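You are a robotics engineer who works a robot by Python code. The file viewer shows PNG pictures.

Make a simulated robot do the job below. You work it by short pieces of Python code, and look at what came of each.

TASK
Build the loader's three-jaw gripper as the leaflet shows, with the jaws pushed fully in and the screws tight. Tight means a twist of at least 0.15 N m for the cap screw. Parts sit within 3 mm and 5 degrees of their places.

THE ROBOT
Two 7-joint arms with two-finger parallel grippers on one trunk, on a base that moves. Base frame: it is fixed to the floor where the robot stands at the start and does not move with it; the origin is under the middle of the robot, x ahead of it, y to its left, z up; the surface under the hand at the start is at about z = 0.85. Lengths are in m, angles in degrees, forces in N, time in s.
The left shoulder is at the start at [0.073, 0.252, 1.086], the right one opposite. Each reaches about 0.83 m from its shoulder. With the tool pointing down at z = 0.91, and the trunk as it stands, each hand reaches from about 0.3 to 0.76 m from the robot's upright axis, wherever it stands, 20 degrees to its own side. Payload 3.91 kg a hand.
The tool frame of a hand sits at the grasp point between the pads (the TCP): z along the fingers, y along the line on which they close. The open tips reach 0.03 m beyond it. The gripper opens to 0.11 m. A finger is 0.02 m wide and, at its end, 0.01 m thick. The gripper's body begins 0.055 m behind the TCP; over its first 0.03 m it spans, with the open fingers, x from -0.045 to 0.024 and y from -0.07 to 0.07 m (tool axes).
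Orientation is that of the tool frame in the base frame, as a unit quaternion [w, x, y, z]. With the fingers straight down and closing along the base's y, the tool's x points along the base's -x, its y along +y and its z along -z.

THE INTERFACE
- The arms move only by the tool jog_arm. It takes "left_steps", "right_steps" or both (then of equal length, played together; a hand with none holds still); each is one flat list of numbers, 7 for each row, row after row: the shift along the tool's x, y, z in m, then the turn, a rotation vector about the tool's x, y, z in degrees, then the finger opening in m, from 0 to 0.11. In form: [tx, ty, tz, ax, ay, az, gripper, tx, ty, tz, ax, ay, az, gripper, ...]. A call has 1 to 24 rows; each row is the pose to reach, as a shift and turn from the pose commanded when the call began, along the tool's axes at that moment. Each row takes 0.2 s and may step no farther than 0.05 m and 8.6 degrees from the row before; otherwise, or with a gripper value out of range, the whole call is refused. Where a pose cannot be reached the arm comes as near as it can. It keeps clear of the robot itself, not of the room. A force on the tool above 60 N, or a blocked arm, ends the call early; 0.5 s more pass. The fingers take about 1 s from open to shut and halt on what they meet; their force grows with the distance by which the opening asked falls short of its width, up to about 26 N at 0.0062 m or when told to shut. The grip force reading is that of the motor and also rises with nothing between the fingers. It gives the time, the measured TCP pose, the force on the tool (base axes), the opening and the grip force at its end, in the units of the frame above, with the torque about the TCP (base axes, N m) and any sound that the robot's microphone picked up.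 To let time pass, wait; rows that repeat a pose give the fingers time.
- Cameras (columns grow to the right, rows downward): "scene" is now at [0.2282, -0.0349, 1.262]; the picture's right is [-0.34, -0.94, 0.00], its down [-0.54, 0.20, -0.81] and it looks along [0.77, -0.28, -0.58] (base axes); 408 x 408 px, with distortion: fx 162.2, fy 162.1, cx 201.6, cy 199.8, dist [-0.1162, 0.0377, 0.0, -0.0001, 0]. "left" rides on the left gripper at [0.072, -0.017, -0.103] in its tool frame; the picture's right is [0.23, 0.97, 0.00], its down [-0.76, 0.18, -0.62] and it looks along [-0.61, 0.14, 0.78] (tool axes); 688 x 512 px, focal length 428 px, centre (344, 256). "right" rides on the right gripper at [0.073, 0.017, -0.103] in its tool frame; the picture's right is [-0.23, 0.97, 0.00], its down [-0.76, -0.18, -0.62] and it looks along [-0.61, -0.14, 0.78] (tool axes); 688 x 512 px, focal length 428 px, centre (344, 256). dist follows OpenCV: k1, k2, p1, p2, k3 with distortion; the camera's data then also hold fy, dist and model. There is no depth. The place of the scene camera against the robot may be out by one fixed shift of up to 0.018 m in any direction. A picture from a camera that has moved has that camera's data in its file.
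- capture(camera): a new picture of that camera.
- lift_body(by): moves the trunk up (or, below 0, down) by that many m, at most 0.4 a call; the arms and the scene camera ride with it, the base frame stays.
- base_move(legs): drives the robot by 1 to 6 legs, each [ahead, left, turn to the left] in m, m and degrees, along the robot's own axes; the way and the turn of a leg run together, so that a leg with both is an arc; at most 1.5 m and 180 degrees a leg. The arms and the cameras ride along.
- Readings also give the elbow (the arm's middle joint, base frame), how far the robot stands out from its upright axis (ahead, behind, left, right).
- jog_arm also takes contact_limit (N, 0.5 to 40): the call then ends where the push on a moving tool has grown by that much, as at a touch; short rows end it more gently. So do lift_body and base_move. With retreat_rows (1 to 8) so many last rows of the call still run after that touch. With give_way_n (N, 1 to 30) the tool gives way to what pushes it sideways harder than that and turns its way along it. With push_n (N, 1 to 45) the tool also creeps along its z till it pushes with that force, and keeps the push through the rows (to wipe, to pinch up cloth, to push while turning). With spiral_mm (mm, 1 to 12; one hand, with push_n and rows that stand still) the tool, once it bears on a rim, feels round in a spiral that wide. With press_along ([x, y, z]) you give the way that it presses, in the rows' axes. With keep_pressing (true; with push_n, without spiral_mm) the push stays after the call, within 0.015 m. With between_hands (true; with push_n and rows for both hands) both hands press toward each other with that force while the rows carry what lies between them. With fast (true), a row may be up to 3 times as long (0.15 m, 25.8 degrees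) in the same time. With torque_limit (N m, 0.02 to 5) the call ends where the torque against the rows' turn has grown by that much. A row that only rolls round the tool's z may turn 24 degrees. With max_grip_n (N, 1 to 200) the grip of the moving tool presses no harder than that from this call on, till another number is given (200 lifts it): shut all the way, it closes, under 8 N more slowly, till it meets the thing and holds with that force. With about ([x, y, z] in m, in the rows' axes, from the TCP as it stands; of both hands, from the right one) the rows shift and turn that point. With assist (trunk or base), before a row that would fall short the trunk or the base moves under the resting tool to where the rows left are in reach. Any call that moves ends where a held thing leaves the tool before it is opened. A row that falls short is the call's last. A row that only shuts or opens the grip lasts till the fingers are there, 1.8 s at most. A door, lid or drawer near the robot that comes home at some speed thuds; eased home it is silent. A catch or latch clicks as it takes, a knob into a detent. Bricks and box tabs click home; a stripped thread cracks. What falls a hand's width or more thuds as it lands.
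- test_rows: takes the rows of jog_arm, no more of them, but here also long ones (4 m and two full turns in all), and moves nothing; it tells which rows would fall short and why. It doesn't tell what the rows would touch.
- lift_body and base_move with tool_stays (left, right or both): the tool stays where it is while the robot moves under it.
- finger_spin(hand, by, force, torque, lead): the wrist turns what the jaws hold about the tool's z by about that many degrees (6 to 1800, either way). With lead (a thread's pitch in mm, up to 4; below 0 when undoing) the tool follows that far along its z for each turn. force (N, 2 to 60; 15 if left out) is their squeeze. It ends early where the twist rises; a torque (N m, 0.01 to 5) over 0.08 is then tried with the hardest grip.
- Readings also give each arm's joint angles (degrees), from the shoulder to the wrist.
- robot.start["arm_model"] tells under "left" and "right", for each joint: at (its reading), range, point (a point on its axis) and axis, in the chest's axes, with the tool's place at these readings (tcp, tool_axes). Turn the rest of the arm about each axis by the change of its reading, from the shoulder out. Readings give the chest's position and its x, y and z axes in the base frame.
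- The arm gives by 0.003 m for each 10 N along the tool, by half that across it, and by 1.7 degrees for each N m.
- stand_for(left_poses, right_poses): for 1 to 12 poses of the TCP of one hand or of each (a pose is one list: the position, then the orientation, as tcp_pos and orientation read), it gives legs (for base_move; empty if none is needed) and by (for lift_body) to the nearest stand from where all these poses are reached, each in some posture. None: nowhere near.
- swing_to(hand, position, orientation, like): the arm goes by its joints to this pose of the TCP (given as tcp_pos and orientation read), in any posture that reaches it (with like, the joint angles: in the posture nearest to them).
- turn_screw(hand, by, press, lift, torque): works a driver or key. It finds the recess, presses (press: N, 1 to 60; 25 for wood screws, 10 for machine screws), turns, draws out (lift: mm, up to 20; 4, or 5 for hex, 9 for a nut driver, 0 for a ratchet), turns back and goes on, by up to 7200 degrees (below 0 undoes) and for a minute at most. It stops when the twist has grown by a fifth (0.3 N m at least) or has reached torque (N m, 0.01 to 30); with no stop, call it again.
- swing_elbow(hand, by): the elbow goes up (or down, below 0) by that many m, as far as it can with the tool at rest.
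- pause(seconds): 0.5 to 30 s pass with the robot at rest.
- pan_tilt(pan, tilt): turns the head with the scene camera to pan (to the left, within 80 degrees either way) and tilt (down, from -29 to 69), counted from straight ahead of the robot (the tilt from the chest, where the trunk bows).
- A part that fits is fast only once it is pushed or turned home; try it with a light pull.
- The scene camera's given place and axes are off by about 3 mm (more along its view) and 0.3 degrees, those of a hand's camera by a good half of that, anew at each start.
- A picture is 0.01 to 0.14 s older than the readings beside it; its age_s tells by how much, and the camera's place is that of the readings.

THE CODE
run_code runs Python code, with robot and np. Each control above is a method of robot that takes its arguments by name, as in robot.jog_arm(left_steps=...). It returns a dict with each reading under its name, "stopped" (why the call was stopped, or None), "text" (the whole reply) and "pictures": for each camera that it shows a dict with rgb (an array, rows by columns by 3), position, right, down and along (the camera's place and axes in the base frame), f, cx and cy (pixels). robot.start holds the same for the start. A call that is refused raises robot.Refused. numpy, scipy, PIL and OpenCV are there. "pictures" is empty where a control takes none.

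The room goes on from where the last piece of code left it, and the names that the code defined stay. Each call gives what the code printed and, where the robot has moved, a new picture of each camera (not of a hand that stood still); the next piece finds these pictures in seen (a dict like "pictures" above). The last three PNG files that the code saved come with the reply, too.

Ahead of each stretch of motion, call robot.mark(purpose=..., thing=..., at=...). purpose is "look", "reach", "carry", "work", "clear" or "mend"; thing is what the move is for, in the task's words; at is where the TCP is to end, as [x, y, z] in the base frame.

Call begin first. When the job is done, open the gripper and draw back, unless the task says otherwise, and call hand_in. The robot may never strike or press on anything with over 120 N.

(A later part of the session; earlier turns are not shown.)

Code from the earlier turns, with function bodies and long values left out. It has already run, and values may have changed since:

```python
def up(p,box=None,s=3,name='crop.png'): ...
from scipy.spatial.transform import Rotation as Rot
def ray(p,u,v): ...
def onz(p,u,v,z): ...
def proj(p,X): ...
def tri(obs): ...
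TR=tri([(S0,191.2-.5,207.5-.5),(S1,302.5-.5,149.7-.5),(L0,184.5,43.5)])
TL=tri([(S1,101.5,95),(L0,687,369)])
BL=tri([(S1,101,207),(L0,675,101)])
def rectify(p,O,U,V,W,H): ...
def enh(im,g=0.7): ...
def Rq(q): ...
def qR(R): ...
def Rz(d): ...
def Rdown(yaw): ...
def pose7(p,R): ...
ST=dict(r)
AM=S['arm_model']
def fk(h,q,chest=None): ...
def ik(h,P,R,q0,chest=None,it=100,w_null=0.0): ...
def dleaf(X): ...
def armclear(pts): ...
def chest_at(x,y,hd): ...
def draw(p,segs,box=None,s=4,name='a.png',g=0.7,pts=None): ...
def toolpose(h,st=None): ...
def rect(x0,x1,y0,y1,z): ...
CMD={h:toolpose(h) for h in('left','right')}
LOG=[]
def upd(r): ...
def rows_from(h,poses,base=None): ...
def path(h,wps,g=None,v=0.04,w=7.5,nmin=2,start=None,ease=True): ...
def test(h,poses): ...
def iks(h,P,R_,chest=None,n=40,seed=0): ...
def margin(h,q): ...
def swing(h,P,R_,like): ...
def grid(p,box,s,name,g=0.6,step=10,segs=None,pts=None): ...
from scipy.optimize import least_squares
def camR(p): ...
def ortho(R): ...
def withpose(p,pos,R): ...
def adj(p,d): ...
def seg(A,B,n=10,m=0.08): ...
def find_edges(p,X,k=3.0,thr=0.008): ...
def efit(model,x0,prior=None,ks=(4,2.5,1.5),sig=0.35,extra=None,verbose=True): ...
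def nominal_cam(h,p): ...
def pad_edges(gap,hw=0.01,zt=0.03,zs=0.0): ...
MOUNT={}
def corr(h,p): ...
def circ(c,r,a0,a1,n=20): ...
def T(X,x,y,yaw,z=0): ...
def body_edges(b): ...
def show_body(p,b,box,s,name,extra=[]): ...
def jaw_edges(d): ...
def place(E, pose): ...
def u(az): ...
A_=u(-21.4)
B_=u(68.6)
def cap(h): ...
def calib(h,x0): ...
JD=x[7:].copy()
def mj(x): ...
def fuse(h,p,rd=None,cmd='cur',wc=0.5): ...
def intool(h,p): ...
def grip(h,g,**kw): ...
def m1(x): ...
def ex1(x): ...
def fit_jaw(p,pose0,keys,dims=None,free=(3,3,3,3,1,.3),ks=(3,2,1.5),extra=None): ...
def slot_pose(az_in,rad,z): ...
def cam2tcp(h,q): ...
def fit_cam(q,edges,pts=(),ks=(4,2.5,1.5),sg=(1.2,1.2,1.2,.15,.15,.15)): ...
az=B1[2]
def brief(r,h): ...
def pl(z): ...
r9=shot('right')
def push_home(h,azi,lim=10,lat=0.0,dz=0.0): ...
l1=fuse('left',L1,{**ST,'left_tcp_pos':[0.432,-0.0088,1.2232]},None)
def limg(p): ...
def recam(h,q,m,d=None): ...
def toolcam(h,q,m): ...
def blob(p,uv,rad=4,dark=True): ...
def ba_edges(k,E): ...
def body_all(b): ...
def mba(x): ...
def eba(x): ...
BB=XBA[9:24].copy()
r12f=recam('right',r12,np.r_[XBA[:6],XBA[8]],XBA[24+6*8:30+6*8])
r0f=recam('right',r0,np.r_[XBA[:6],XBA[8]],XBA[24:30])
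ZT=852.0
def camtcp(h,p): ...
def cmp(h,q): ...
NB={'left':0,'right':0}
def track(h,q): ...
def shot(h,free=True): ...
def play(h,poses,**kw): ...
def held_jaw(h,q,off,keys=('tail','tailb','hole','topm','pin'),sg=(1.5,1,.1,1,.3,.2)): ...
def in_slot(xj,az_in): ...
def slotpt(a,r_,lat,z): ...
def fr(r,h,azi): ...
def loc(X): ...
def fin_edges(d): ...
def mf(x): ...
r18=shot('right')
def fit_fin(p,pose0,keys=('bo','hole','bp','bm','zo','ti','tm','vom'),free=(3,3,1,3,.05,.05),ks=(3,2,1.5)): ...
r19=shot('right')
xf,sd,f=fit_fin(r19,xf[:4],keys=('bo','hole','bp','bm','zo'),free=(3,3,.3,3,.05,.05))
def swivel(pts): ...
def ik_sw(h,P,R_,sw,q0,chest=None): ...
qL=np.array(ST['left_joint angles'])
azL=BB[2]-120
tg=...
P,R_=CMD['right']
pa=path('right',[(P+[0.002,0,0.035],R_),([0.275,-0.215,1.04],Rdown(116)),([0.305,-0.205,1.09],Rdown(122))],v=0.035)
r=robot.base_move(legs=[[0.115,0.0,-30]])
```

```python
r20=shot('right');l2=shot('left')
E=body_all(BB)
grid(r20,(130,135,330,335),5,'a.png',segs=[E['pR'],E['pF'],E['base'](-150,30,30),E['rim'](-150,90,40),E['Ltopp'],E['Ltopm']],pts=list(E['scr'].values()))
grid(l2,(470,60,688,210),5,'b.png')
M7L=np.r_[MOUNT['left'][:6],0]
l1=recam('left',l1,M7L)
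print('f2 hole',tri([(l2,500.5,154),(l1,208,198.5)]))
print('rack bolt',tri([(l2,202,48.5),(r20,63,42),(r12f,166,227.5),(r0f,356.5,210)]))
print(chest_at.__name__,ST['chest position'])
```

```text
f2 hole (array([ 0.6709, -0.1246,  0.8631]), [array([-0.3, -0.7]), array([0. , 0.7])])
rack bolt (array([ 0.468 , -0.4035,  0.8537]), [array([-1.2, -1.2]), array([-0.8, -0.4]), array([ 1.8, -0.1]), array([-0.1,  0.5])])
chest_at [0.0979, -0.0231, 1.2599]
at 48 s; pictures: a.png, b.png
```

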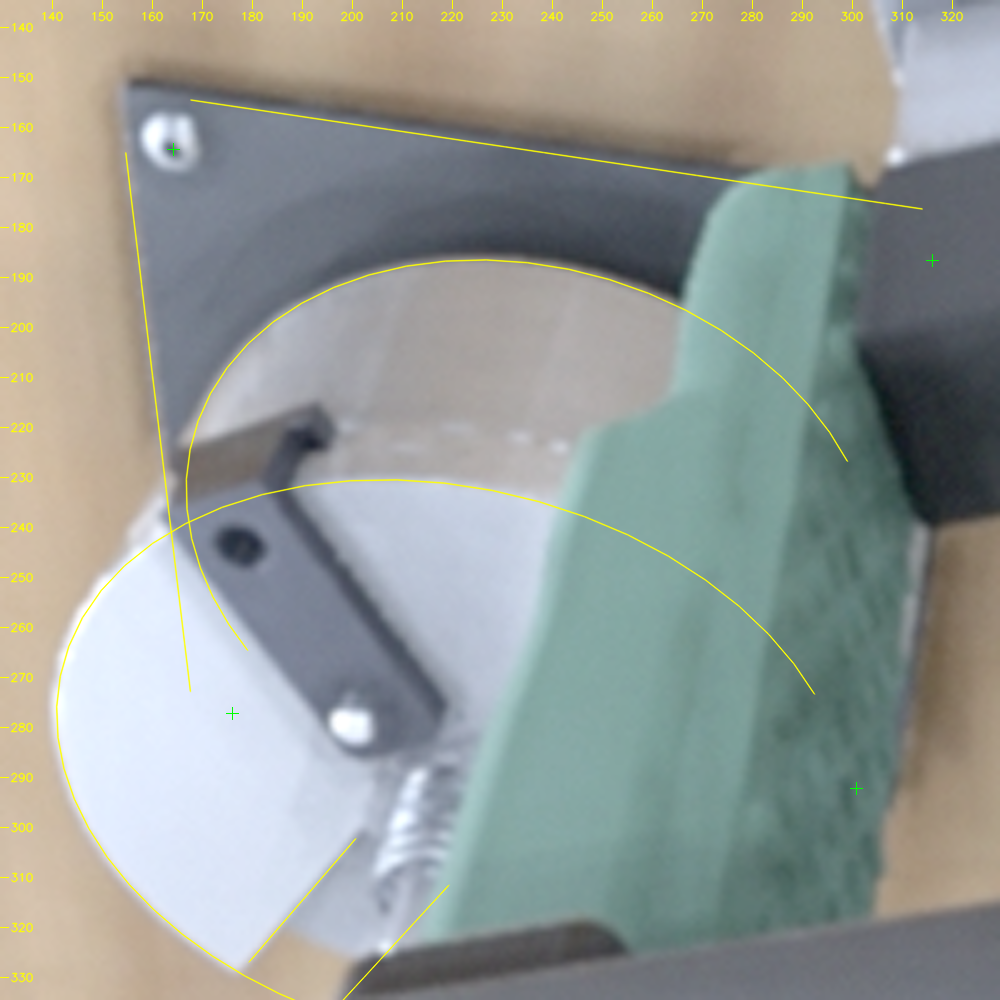

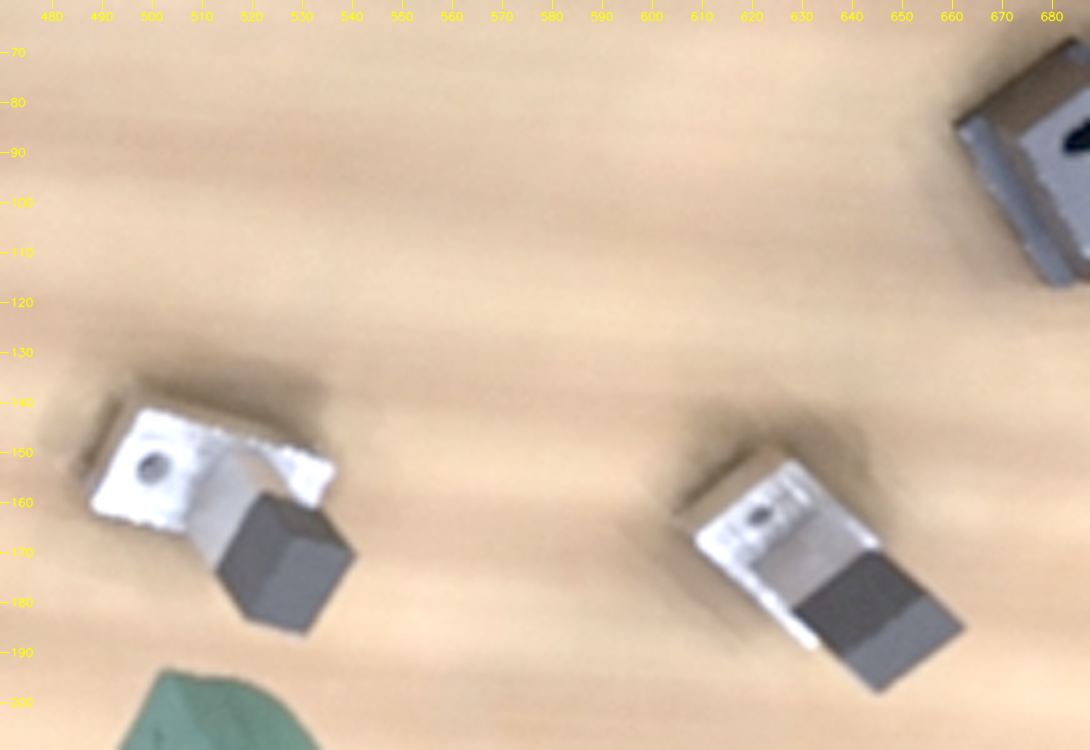

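```python
print([round(swivel(fk('right',r_['right_joint angles'],(np.array(r_['chest position']),np.array(r_['chest axes']).T))[2])) for r_ in LOG])
HL=onz(l1,358.3,216,0.871);PL=onz(l1,364.8,238.7,0.8757);print(HL,PL,np.linalg.norm(HL-PL),np.degrees(np.arctan2(*(PL-HL)[1::-1])))
print(tri([(l1,347.5,205),(l2,660.5,84.5)]))
grid(l1,(335,190,445,310),8,'a.png')
yL=np.degrees(np.arctan2(*(PL-HL)[1::-1]))
G=HL-0.001*u(yL);G[2]=0.889
q0=np.array(ST['left_joint angles'])
for dz in(0.035,0.06):
    q,e,pts=ik_sw('left',G+[0,0,dz],Rdown(yL),42,[114,46,-145,100,96,-44,105]);print(np.round(q),e,swivel(pts),armclear(pts))
    for s in np.linspace(0,1,9):
        P,R_,pts,_=fk('left',q0+s*(q-q0));print('   ',P,R_[:,2],pts[3],round(armclear(pts),3),dleaf(P))
```

```text
[-6, -8, -5, -5, -5, -4, -4, -4, -4, -4, -5, -4, -5, -2, -1, -1, 3, 1, 2, 1, -2, -1, -5, -5]
[0.6473 0.063  0.871 ] [0.6766 0.0792 0.8757] 0.03378517716515679 28.928522476212287
(array([0.6471, 0.049 , 0.851 ]), [array([-0. ,  0.3]), array([-0.1, -0.3])])
[ 119.   49. -147.  103.   97.  -48.  104.] 0.0017262433129938157 38.91703489401307 0.12531189910761764
    [ 0.478  -0.2574  1.2218] [ 0.      0.001  -0.9999] [0.5246 0.0448 1.3709] 0.231 [0.2137]
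    [ 0.5209 -0.238   1.1869] [ 0.0345 -0.0067 -0.9993] [0.5375 0.0709 1.3671] 0.229 [0.1981]
    [ 0.561  -0.2109  1.1507] [ 0.0611 -0.0074 -0.998 ] [0.5483 0.0984 1.3625] 0.227 [0.1919]
    [ 0.5963 -0.1765  1.1132] [ 0.0783 -0.0034 -0.9968] [0.5567 0.127  1.357 ] 0.224 [0.1967]
    [ 0.6251 -0.1358  1.075 ] [ 0.0847  0.0029 -0.9963] [0.5625 0.1564 1.3507] 0.221 [0.2099]
    [ 0.6456 -0.0898  1.0363] [ 0.0798  0.0088 -0.9967] [0.5657 0.1864 1.3435] 0.211 [0.2214]
    [ 0.6566 -0.0402  0.9978] [ 0.0636  0.0119 -0.9978] [0.5661 0.2168 1.3355] 0.186 [0.2295]
    [0.657  0.0112 0.9601] [ 0.0366  0.0097 -0.9992] [0.5636 0.2471 1.3268] 0.158 [0.2328]
    [0.6465 0.0625 0.924 ] [-0.     -0.     -0.9999] [0.5581 0.2772 1.3174] 0.125 [0.2266]
[ 123.   50. -147.  105.   98.  -51.  103.] 0.002836557435045058 37.27929150158951 0.13674960659172594
    [ 0.478  -0.2574  1.2218] [ 0.      0.001  -0.9999] [0.5246 0.0448 1.3709] 0.231 [0.2137]
    [ 0.5208 -0.2361  1.1905] [ 0.0392 -0.0038 -0.9991] [0.537  0.0722 1.3697] 0.231 [0.1981]
    [ 0.5609 -0.2074  1.158 ] [ 0.0687 -0.0019 -0.9976] [0.5472 0.101  1.3675] 0.23 [0.1914]
    [ 0.5961 -0.1719  1.1244] [ 0.087   0.0041 -0.9961] [0.555  0.1308 1.3642] 0.229 [0.195]
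    [ 0.6248 -0.1305  1.0898] [ 0.0932  0.0114 -0.9955] [0.5601 0.1615 1.3597] 0.227 [0.2059]
    [ 0.6453 -0.0846  1.0545] [ 0.087   0.0173 -0.996 ] [0.5626 0.1927 1.3541] 0.221 [0.214]
    [ 0.6563 -0.0358  1.0189] [ 0.0688  0.019  -0.9974] [0.5622 0.224  1.3473] 0.197 [0.2184]
    [0.6568 0.0139 0.9835] [ 0.0393  0.014  -0.999 ] [0.5589 0.2553 1.3393] 0.169 [0.2197]
    [0.6465 0.0625 0.949 ] [-0.      0.     -0.9999] [0.5526 0.286  1.3301] 0.137 [0.2137]
at 48 s; pictures: a.png
```

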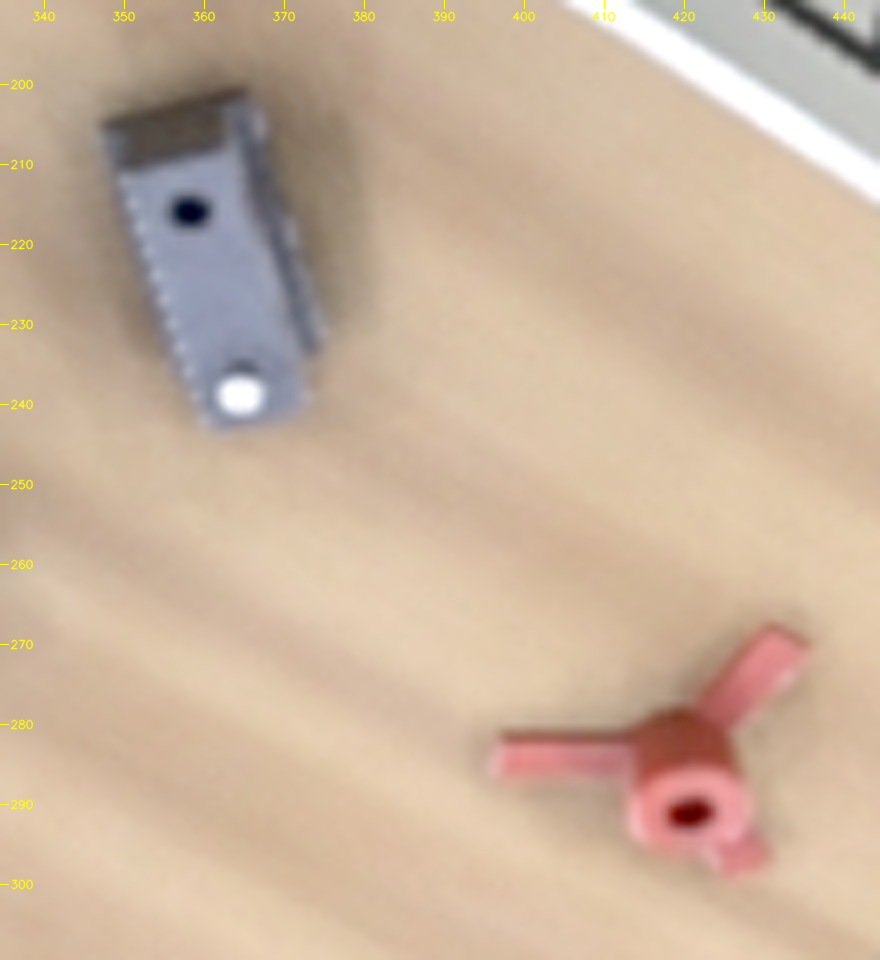

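```python
q,e,pts=ik_sw('left',G+[0,-0.005,0.085],Rdown(yL),32,[118,50,-140,104,96,-52,104]);print(np.round(q),e,swivel(pts),armclear(pts))
r=swing('left',G+[0,-0.005,0.085],Rdown(yL),q)
def armrep(h):
    pts=fk(h,ST[h+'_joint angles'])[2];print(h,'swivel %.0f arm-to-leaflet %.3f'%(swivel(pts),armclear(pts)))
armrep('left');NB['left']=0
l3=shot('left')
JL=np.r_[(HL-0.0089*u(yL))[:2]*1e3,ZT,yL]
grid(l3,(280,0,440,170),6,'a.png',segs=list(place(jaw_edges(JD),JL).values()))
```

```text
[ 123.   53. -142.  106.   98.  -57.  103.] 2.422766972785827e-13 31.999999999986077 0.14766738818138453
t=50.3 left P=[0.6469 0.0579 0.9739] yaw=28.7 tilt=0.3 F=[-0.6, -0.6, -0.4] T=[0.0, 0.0, 0.02] gap=0.1102 gf=0.0 q=[114.3, 57.4, -129.2, 105.7, 92.6, -64.0, 103.8] elb=[0.545, 0.3163, 1.2995] []
left swivel 23 arm-to-leaflet 0.138
at 50 s; pictures: scene, left, a.png
```

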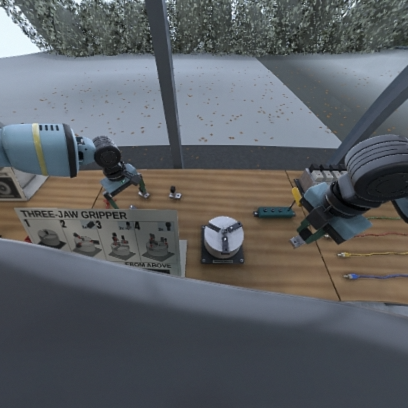

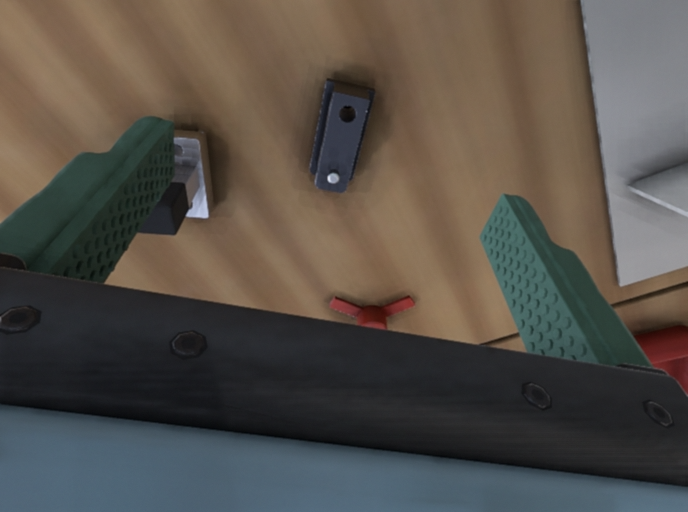

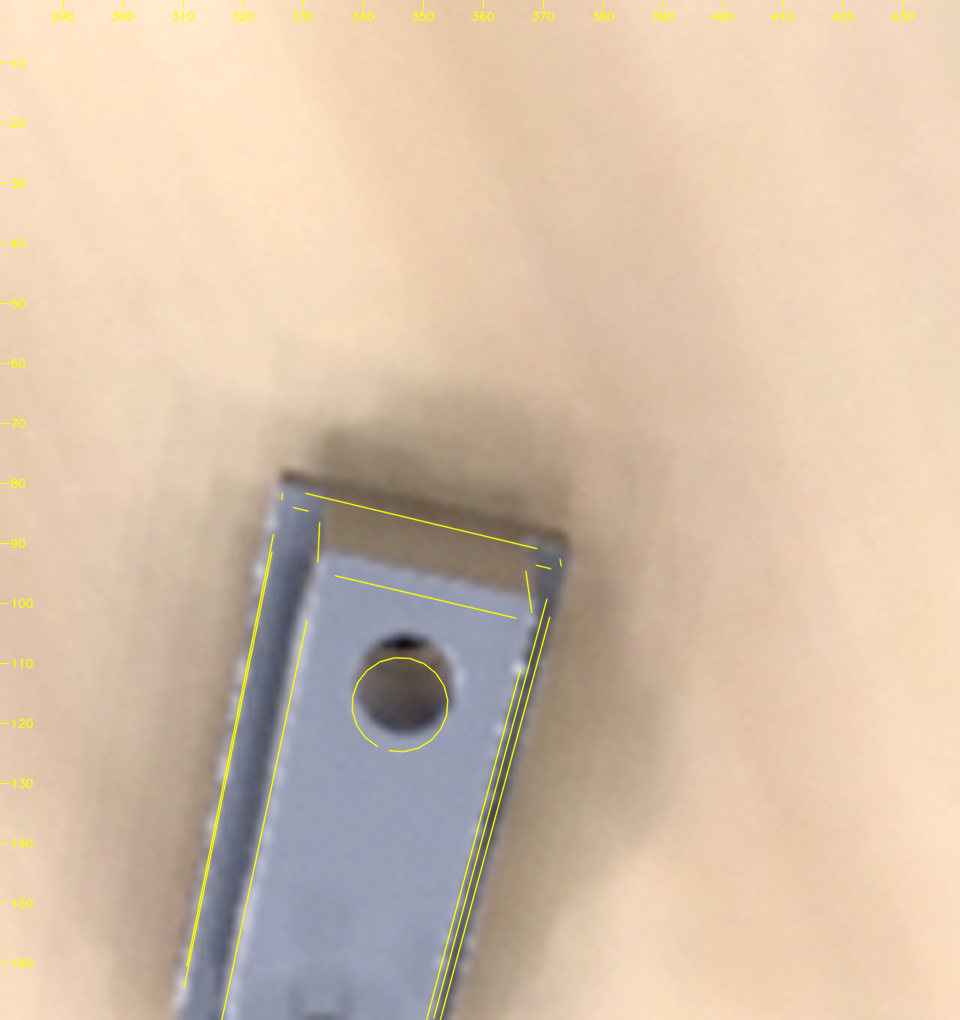

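```python
r=robot.swing_elbow(hand='left',by=0.04);upd(r);LOG.append(r);brief(r,'left');armrep('left')
xj,sd=fit_jaw(l3,JL+[-1.6,-1,0,0],('topp','topm','flm','tail','tailb','nose','hole','pin'),free=(3,3,.3,3,.05,.05));print(xj)
G=xj[:3]*1e-3+0.008*u(xj[3]);G[2]=0.889;Rg=Rdown(xj[3])
q,e,pts=ik_sw('left',G,Rg,swivel(fk('left',ST['left_joint angles'])[2]),ST['left_joint angles']);print('at grasp',np.round(q),armclear(pts))
pa=path('left',[(G+[0,0,0.028],Rg)],g=0.032,v=0.015,nmin=5)
r=play('left',pa);armrep('left')
l4=shot('left');cmp('left',l4)
grid(l4,(260,90,440,290),5,'a.png',segs=list(place(jaw_edges(JD),xj).values()))
```

```text
t=51.4 left P=[0.647  0.0579 0.974 ] yaw=28.8 tilt=0.2 F=[-0.2, -0.2, -0.2] T=[-0.03, -0.04, -0.02] gap=0.1102 gf=0.1 q=[125.0, 51.5, -144.3, 106.1, 99.2, -55.2, 102.9] elb=[0.549, 0.2934, 1.3375] []
left swivel 34 arm-to-leaflet 0.151
edge res: 0.1/16 -0.9/16 0.6/16 0.1/10 0.3/12 -0.5/8 -0.2/20 0.1/20
[637.7704  57.5564 853.244   29.3051  -0.0221   0.0364]
at grasp [ 109.   51. -138.  100.   90.  -50.  106.] 0.10284678829010373
t=52.8 left P=[0.6462 0.0615 0.9175] yaw=29.2 tilt=0.2 F=[0.0, -0.5, -0.3] T=[-0.02, 0.01, -0.03] gap=0.0322 gf=0.0 q=[107.4, 55.3, -130.5, 102.5, 88.6, -57.3, 105.1] elb=[0.5567, 0.3037, 1.2732] []
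left swivel 27 arm-to-leaflet 0.107
cmd [0.6452 0.0613 0.9173] read-cmd [1.0455 0.213  0.1798] cam-cmd [-0.2297 -0.5831  0.4605] rot cam [ 0.0349  0.0414 -0.2907]
at 53 s; pictures: scene, left, a.png
```

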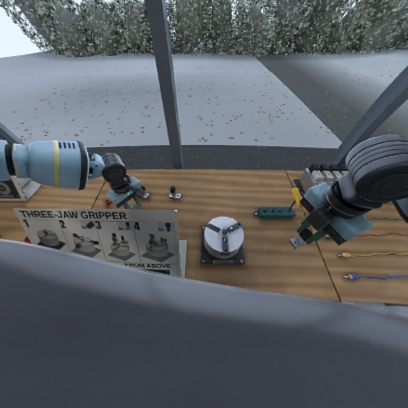

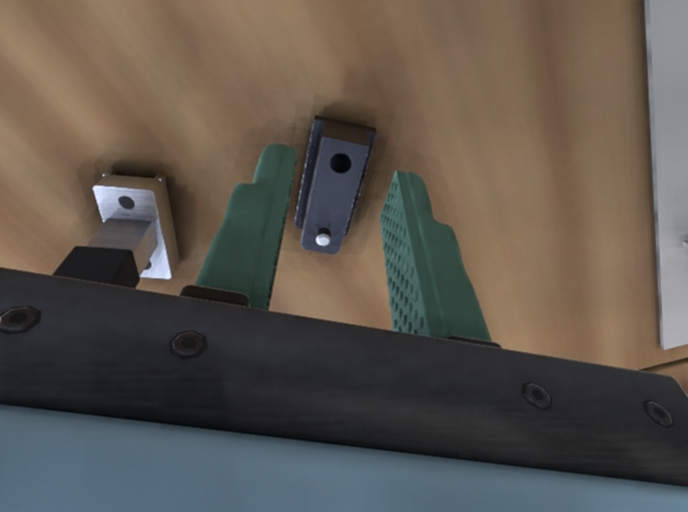

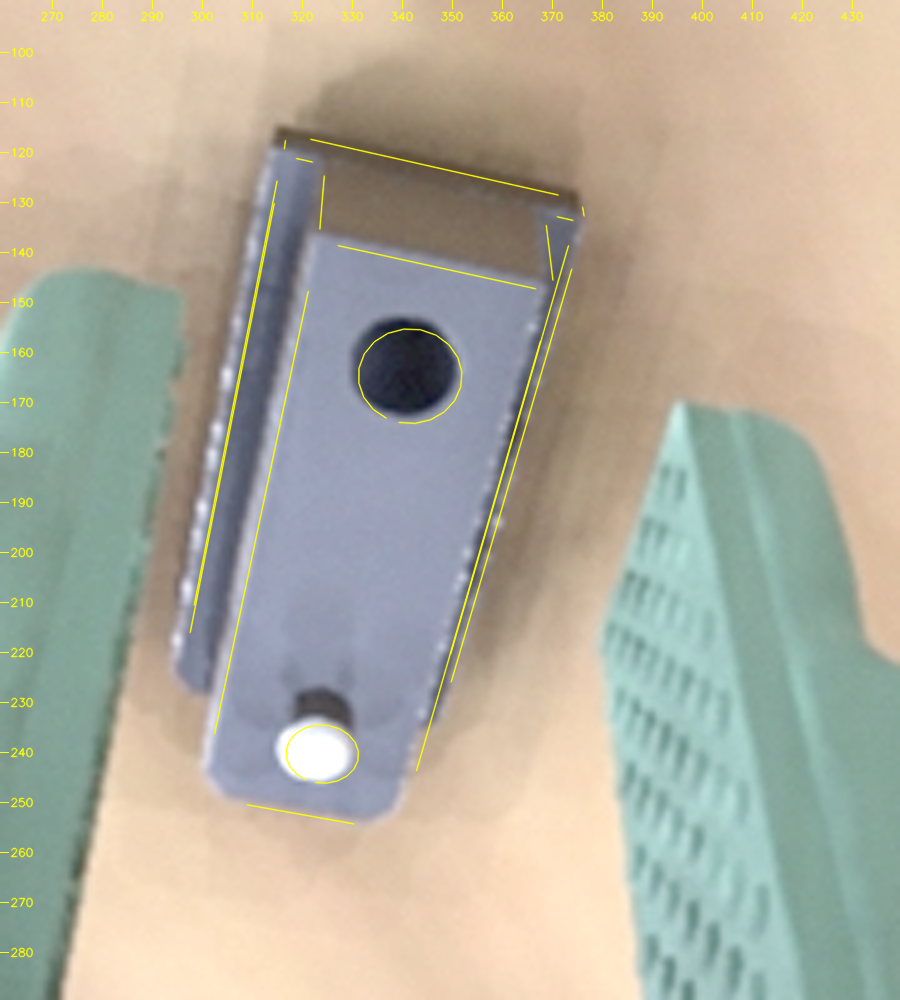

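```python
PADL=[(l1,0.1102),(l4,0.0322)]
def mpl(x):
    out=[]
    for q,gap in PADL:
        Ee=pad_edges(gap+x[7]*1e-3,0.01+x[6]*1e-3);c=toolcam('left',q,np.r_[x[:6],0])
        out+=[(c,X) for X in (Ee if gap>0.06 else Ee[3:])]
    return out
x,sd=efit(mpl,MOUNT['left'],prior=(np.r_[np.zeros(6),-0.395,1.4575],np.array([2,2,3,.2,.2,.2,.05,.15])),ks=(3,2,1.5));print(MOUNT['left'],x,sd)
MOUNT['left']=x;M7L=np.r_[x[:6],0]
l1,l2,l3,l4=[recam('left',q,M7L) for q in(l1,l2,l3,l4)]
for q in(l3,l4):
    xj,sd=fit_jaw(q,xj[:4],('topp','topm','flm','tail','tailb','nose','hole','pin'),free=(3,3,2,3,.05,.05));print(xj)
print('hole',tri([(l1,358.3,216),(l3,347,113.4),(l4,340.6,162.8)]))
P,R_=l4['tcp'];print('in tool',R_.T@(xj[:3]*1e-3-P))
G=xj[:3]*1e-3+0.008*u(xj[3]);G[2]=0.889;Rg=Rdown(xj[3])
r=play('left',path('left',[(G,Rg)],g=0.028,v=0.012,nmin=3),contact_limit=10);armrep('left')
l5=shot('left');cmp('left',l5)
xj2,sd=fit_jaw(l5,xj[:4],('topp','tail','tailb','nose','hole','pin','tfm'),free=(3,3,2,3,.05,.05));print(xj2,sd)
P,R_=l5['tcp'];print('in tool',R_.T@(xj2[:3]*1e-3-P))
grid(l5,(260,120,440,320),5,'a.png',segs=list(place(jaw_edges(JD),xj2).values()))
```

```text
edge res: 0.0/12 -0.0/12 0.0/12 0.1/12 -0.2/12 0.1/14 -0.1/12 0.2/12 0.1/14
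[ 0.9146 -0.3698  2.471  -0.1709  0.1653 -0.0019 -0.2481  1.834 ] [ 0.7568 -0.2938  2.9793 -0.1167  0.2191  0.002  -0.3051  1.4556] [0.1736 0.259  0.1608 0.1058 0.0619 0.0365 0.0255 0.102 ]
edge res: 0.1/16 -0.7/16 0.8/16 -0.1/10 0.1/12 -0.1/8 -0.1/20 0.1/20
[637.5041  57.3261 854.1726  29.3059   0.0099   0.0374]
edge res: 0.2/16 -0.4/16 -0.7/16 -0.2/10 -0.0/12 0.1/8 -0.2/20 0.3/19
[637.3727  56.4576 853.8683  29.2336   0.0214  -0.0019]
hole (array([0.6457, 0.0621, 0.8717]), [array([-0.6, -0.5]), array([0. , 0.5]), array([1.1, 2. ])])
in tool [ 0.0093 -0.0003  0.0637]
t=54.5 left P=[0.6448 0.0605 0.8911] yaw=29.4 tilt=0.5 F=[-0.7, 0.4, 0.2] T=[0.01, -0.03, 0.06] gap=0.028 gf=0.1 q=[99.5, 56.0, -124.5, 100.4, 84.4, -57.0, 105.7] elb=[0.5549, 0.303, 1.2448] []
left swivel 24 arm-to-leaflet 0.087
cmd [0.6445 0.0606 0.8895] read-cmd [ 0.3162 -0.0637  1.5862] cam-cmd [0.2038 0.8604 0.469 ] rot cam [-0.3052 -0.0942  0.0036]
edge res: -0.4/14 -0.1/10 0.1/12 0.2/8 -0.3/20 0.1/18 0.1/3
[637.2682  56.5753 853.6174  29.426    0.0152  -0.0061] [0.0626 0.0711 0.1231 0.1086 0.0459 0.0498]
in tool [0.0084 0.0002 0.0365]
at 55 s; pictures: scene, left, a.png
```

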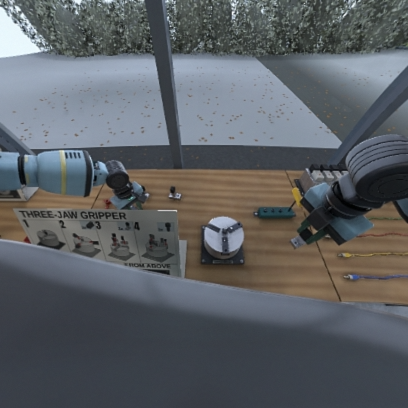

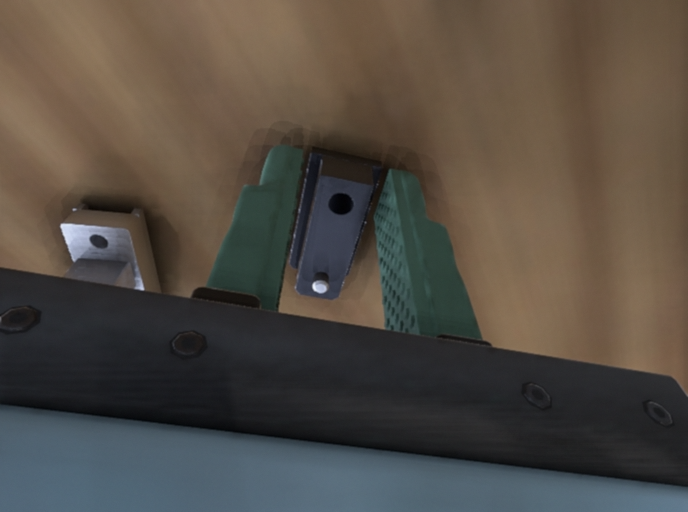

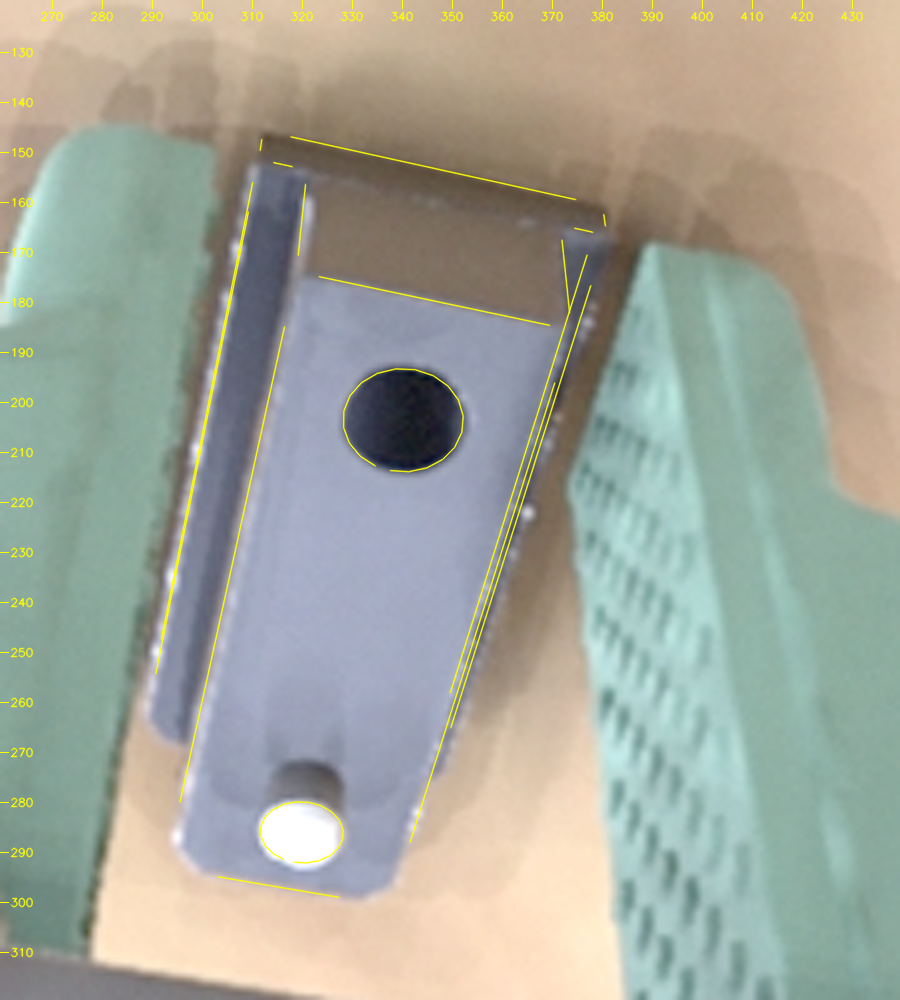

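```python
r=grip('left',0.0)
def handpts(h,P,R_):
    sg=1 if h=='right' else -1
    X=[[a,b,c] for a in(-.045,-.01,.024) for b in(-.07,0,.07) for c in(-.055,-.09)]+[[.072+a,.017*sg+b,-.11+c] for a in(-.02,.03) for b in(-.025,.025) for c in(-.03,.015)]
    return np.array(X)@R_.T+P
def check(h,pa,sw=None,step=2):
    q=np.array(ST[h+'_joint angles']);sw=swivel(fk(h,q)[2]) if sw is None else sw;o=[]
    for P,R_,g in pa[::-1][::step][::-1]:
        q,e,pts=ik_sw(h,np.array(P),R_,sw,q);o.append((armclear(pts),dleaf(handpts(h,P,R_)).min(),q[6]))
    o=np.array(o);print('arm axis to leaflet',np.round(o[:,0],3),'\nhand to leaflet',np.round(o[:,1],3),'\nj7',np.round(o[:,2]))
zs=CMD['left'][0][2]+0.076
Pm=slot_pose(azL,0.064+0.010+0.044,zs)
P,R_=CMD['left']
pa=path('left',[(P+[0,-0.003,0.04],Rdown(22)),([0.63,0.02,0.985],Rdown(-10)),([0.60,-0.04,0.99],Rdown(-60)),([0.55,-0.092,0.98],Rdown(-110)),(Pm-0.012*u(azL)+[0,0,0.002],Rdown(azL+6)),(Pm,Rdown(azL))],v=0.035,w=8.2)
print(len(pa));check('left',pa+[(slot_pose(azL,0.075,zs),Rdown(azL),0)],20);test('left',pa+[(slot_pose(azL,0.075,zs),Rdown(azL),0)])
```

```text
t=55.1 left P=[0.6447 0.0605 0.891 ] yaw=29.4 tilt=0.3 F=[0.9, -0.5, -0.1] T=[-0.04, 0.04, 0.0] gap=0.017 gf=26.2 q=[99.6, 55.8, -124.5, 100.5, 84.3, -57.2, 106.0] elb=[0.5553, 0.3046, 1.2478] []
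23
arm axis to leaflet [0.109 0.134 0.145 0.149 0.152 0.153 0.151 0.146 0.137 0.121 0.103 0.094] 
hand to leaflet [0.078 0.059 0.055 0.052 0.047 0.048 0.053 0.062 0.065 0.053 0.044 0.043] 
j7 [ 95.  82.  69.  56.  43.  30.  18.   5.  -6. -17. -27. -23.]
test: every row is in reach
at 55 s; pictures: scene, left
```

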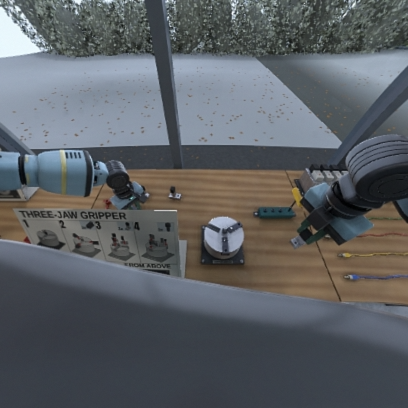

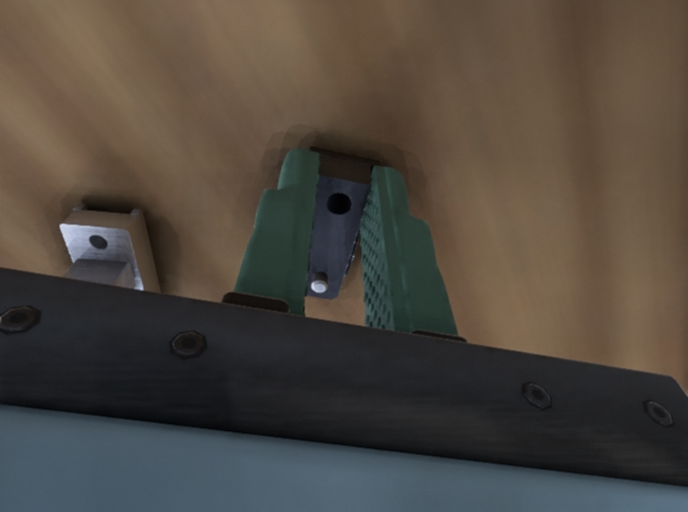

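```python
check('left',pa[-7:]+[(slot_pose(azL,0.075,zs),Rdown(azL),0)],5,step=1)
robot.mark(purpose='carry',thing='third jaw',at=[float(v) for v in slot_pose(azL,0.085,zs)])
r=play('left',pa);armrep('left')
l6=shot('left');cmp('left',l6)
E=body_all(BB)
grid(l6,(130,80,490,330),3.5,'a.png',segs=[E['pL'],E['pF'],E['pN'],E['pR'],E['base'](-30,150,30),E['rim'](-30,150,30)]+[E[k] for k in('Lfloor','Lv1m','Lv2m','Lum','Ltopm')],pts=list(E['scr'].values()))
grid(l6,(295,260,385,325),12,'b.png',g=0.7)
```

```text
arm axis to leaflet [0.122 0.121 0.12  0.116 0.109 0.101 0.098 0.088] 
hand to leaflet [0.067 0.065 0.061 0.053 0.048 0.044 0.043 0.043] 
j7 [ -1.  -7. -13. -18. -22. -28. -30. -25.]
t=60.1 left P=[ 0.4932 -0.1407  0.9644] yaw=-141.1 tilt=0.1 F=[-0.9, 0.2, -1.5] T=[0.04, -0.02, 0.02] gap=0.017 gf=26.7 q=[103.0, 26.1, -114.6, 108.4, 87.4, -67.5, -28.7] elb=[0.5729, 0.1328, 1.2719] []
left swivel 18 arm-to-leaflet 0.101
cmd [ 0.4927 -0.1404  0.9652] read-cmd [ 0.4611 -0.3169 -0.8435] cam-cmd [ 0.1679  0.0905 -0.7786] rot cam [ 0.0823 -0.1607  0.1146]
at 60 s; pictures: scene, left, a.png, b.png
```

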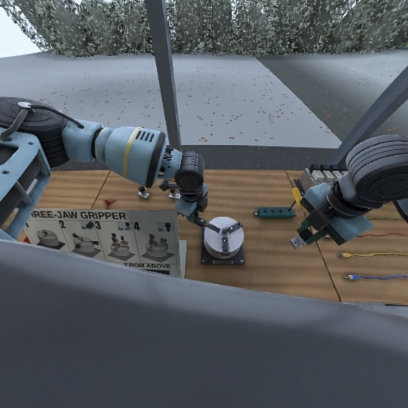

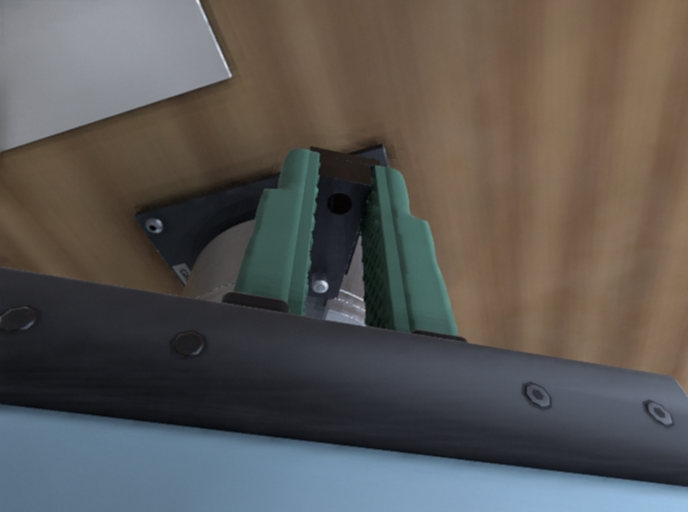

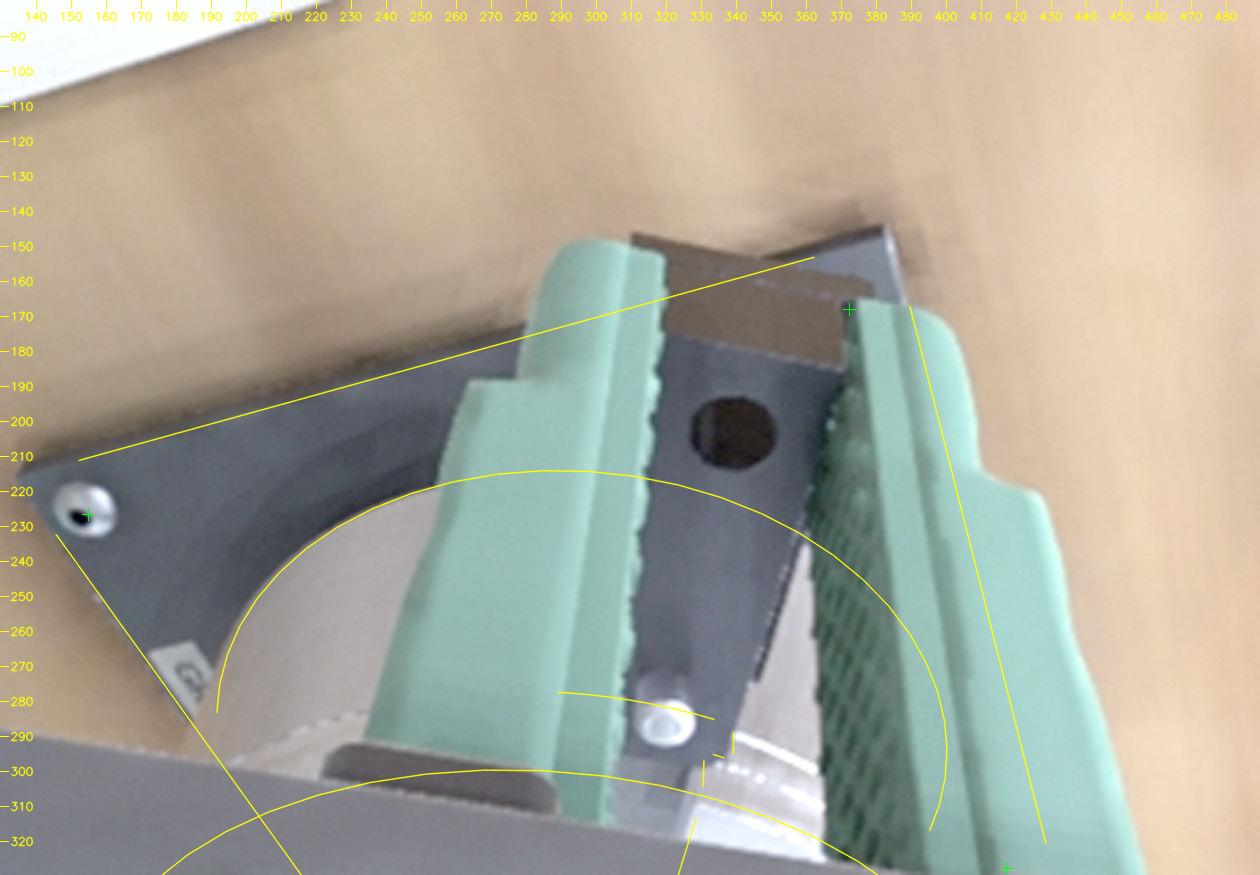

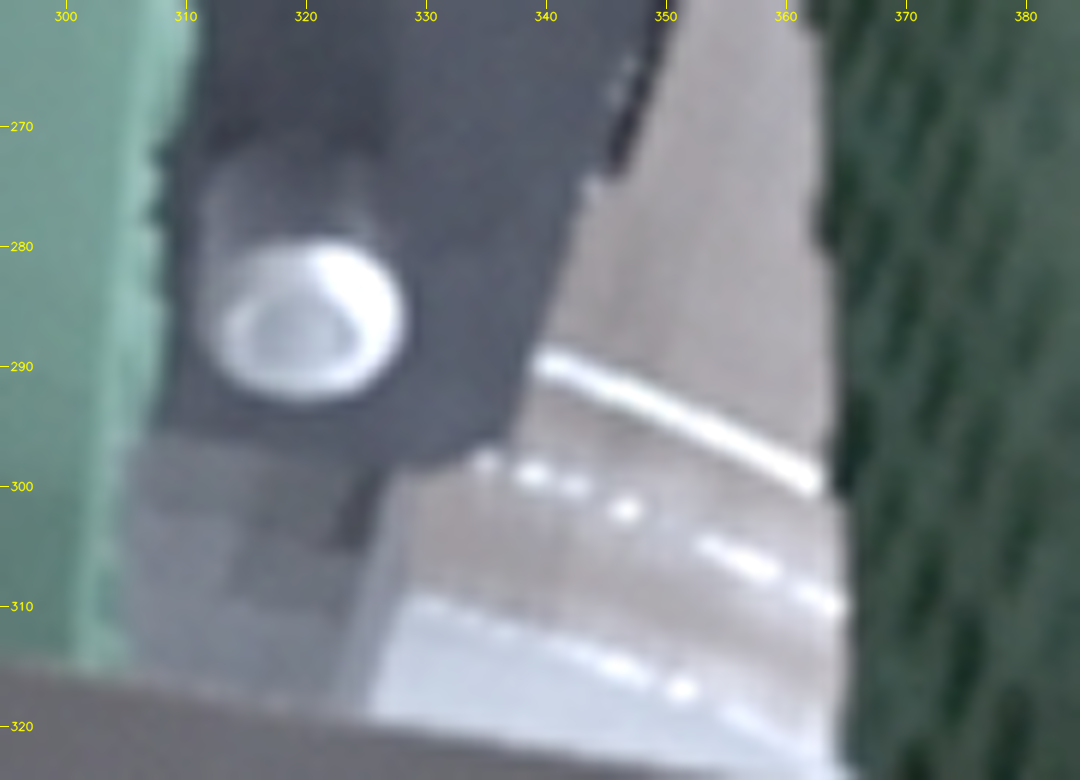

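```python
qf=fit_cam(l6,[E['base'](82,120),E['rim'](36,50,8),seg(slotpt(60,BB[3],-BB[8],BB[4])[0],E['Ltopm'][-2],5,.15)],[(E['scr']['NL'],blob(l6,(153,227),4)),(slotpt(60,BB[3],-BB[8],BB[4])[0],(328.3,308.8)),(slotpt(60,BB[3],-BB[8],BB[6])[0],(328.5,298))],sg=(1,1,.6,.15,.15,.15))
xj,sd,f=held_jaw('left',qf,[0.0075,0,0.0382],keys=('tail','tailb','hole','topp','pin'));o=in_slot(xj,azL)
grid(qf,(295,260,385,325),12,'a.png',g=0.7,segs=[X for _,X in f(xj)]+[E['rim'](30,100),E['Lfloor'],E['Lum'],E['Lv1m'],E['Lv2m'],E['Ltopm']])
```

```text
edge res: -0.2/14 -0.0/7 0.0/5
cam [ 0.4173 -1.0635  0.9734 -0.08    0.1408 -0.0735] [0.3335 0.4081 0.4208 0.1166 0.1013 0.1012]
edge res: -0.6/10 0.3/11 -0.6/20 -0.2/8 -0.8/7
in tool [ 0.0076 -0.0004  0.0381] tcp [ 0.4935 -0.1408  0.9634]
tail radial 126.1 lateral 0.59 above floor -0.31
nose radial 74.2 lateral 1.01 above floor -0.45
at 60 s; pictures: a.png
```

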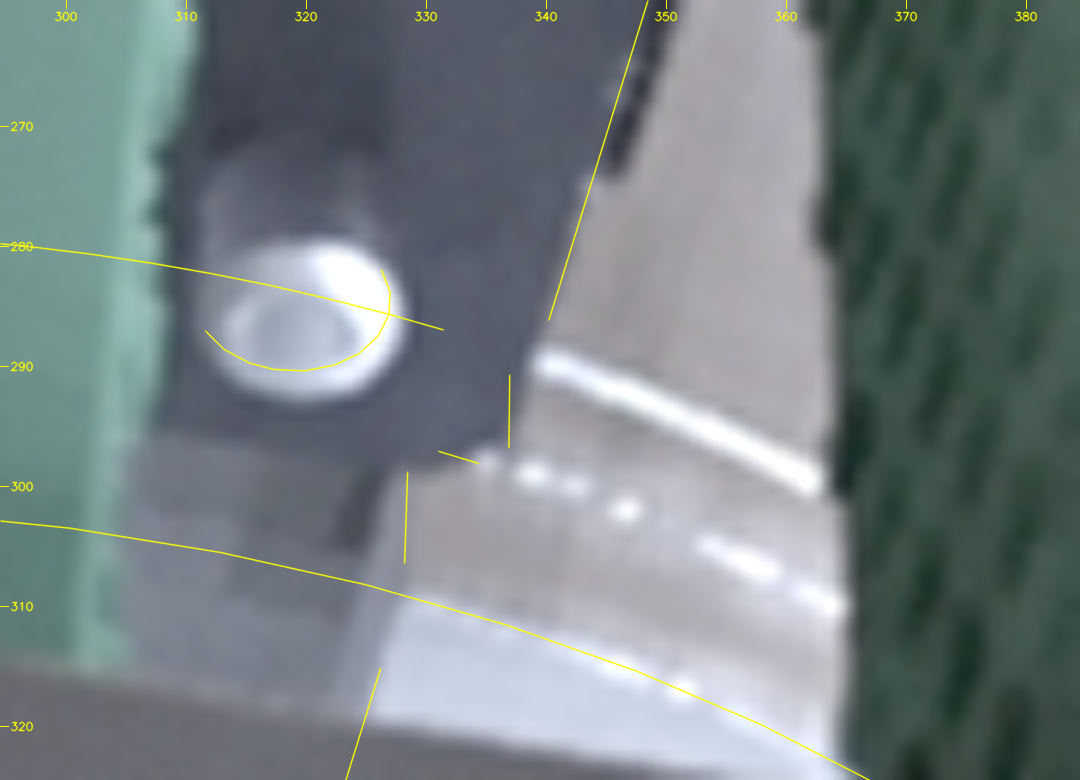

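```python
P,R_=CMD['left'];Pb=P-0.0010*u(azL+90);Rb=Rz(-0.3)@R_
poses=[(Pb+d*u(azL),Rb,0.0) for d in np.arange(0.004,0.0401,0.004)]
robot.mark(purpose='work',thing='third jaw, into its slot',at=[float(v) for v in poses[-1][0]])
r=play('left',poses,contact_limit=8)
fr(r,'left',azL);armrep('left')
l7=shot('left',free=False)
```

```text
t=61.6 left P=[ 0.4862 -0.1458  0.9644] yaw=-141.6 tilt=0.3 F=[1.8, 1.5, -1.2] T=[0.05, -0.08, -0.01] gap=0.017 gf=25.5 q=[102.6, 24.7, -114.2, 108.4, 87.0, -68.0, -27.6] elb=[0.5691, 0.1232, 1.2702] ["stopped in row 5 (left hand): the force on the tool changed by as much as was asked; the commanded pose now lies on the row's line, as far along as the tool got"]
  cmd now [ 0.4855 -0.1449  0.9652]
radial 109.6 lateral 0.2 z 964.4 | F along -2.3 left -0.0 up -1.2 | T roll 0.01 pitch 0.09 yaw -0.01
left swivel 18 arm-to-leaflet 0.097
at 62 s; pictures: scene, left
```

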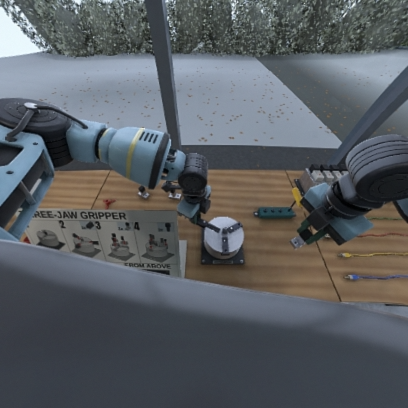

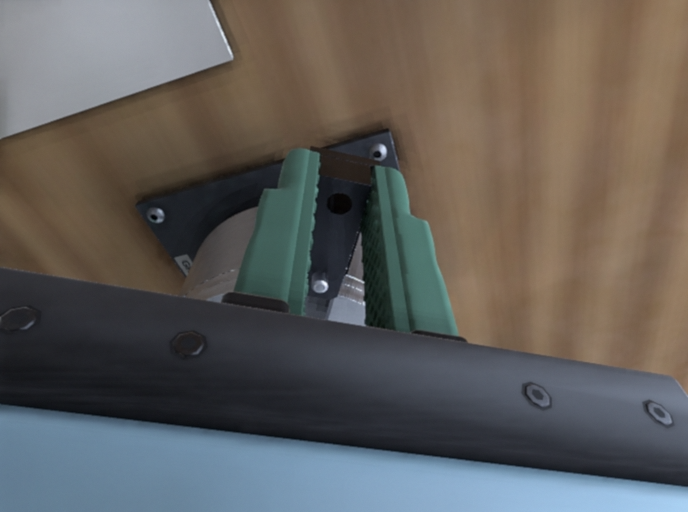

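```python
grid(l7,(295,255,385,320),12,'a.png',g=0.7)
E=body_all(BB)
qf=fit_cam(l7,[E['base'](82,120),E['rim'](36,50,8),seg(slotpt(60,BB[3],-BB[8],BB[4])[0],E['Ltopm'][-4],7,.15)],[(E['scr']['NL'],blob(l7,(155,216),4)),(E['scr']['FL'],blob(l7,(378,153),4))],sg=(1,1,1,.15,.15,.15))
xj,sd,f=held_jaw('left',qf,[0.0075,0,0.0382],keys=('tail','tailb','hole','topp','pin'));o=in_slot(xj,azL)
grid(qf,(295,255,385,320),12,'b.png',g=0.7,segs=[X for _,X in f(xj)]+[place(jaw_edges(JD),xj)['nose'],E['rim'](30,100),E['Lfloor'],E['Lum'],E['Lv1m'],E['Lv2m'],E['Ltopm']])
grid(r9,(295,255,385,320),12,'c.png',g=0.7)
```

```text
edge res: -0.0/13 -0.5/6 0.1/7
cam [-0.6111  0.0159  0.3855  0.1716  0.1581 -0.0015] [0.3106 0.381  0.4283 0.1119 0.0934 0.0826]
edge res: -0.7/10 0.4/11 -0.5/20 0.1/8 -0.8/11
in tool [ 0.0076 -0.0001  0.0381] tcp [ 0.4857 -0.1463  0.9639]
tail radial 116.8 lateral 0.28 above floor 0.26
nose radial 65.0 lateral 0.07 above floor 0.17
at 62 s; pictures: a.png, b.png, c.png
```

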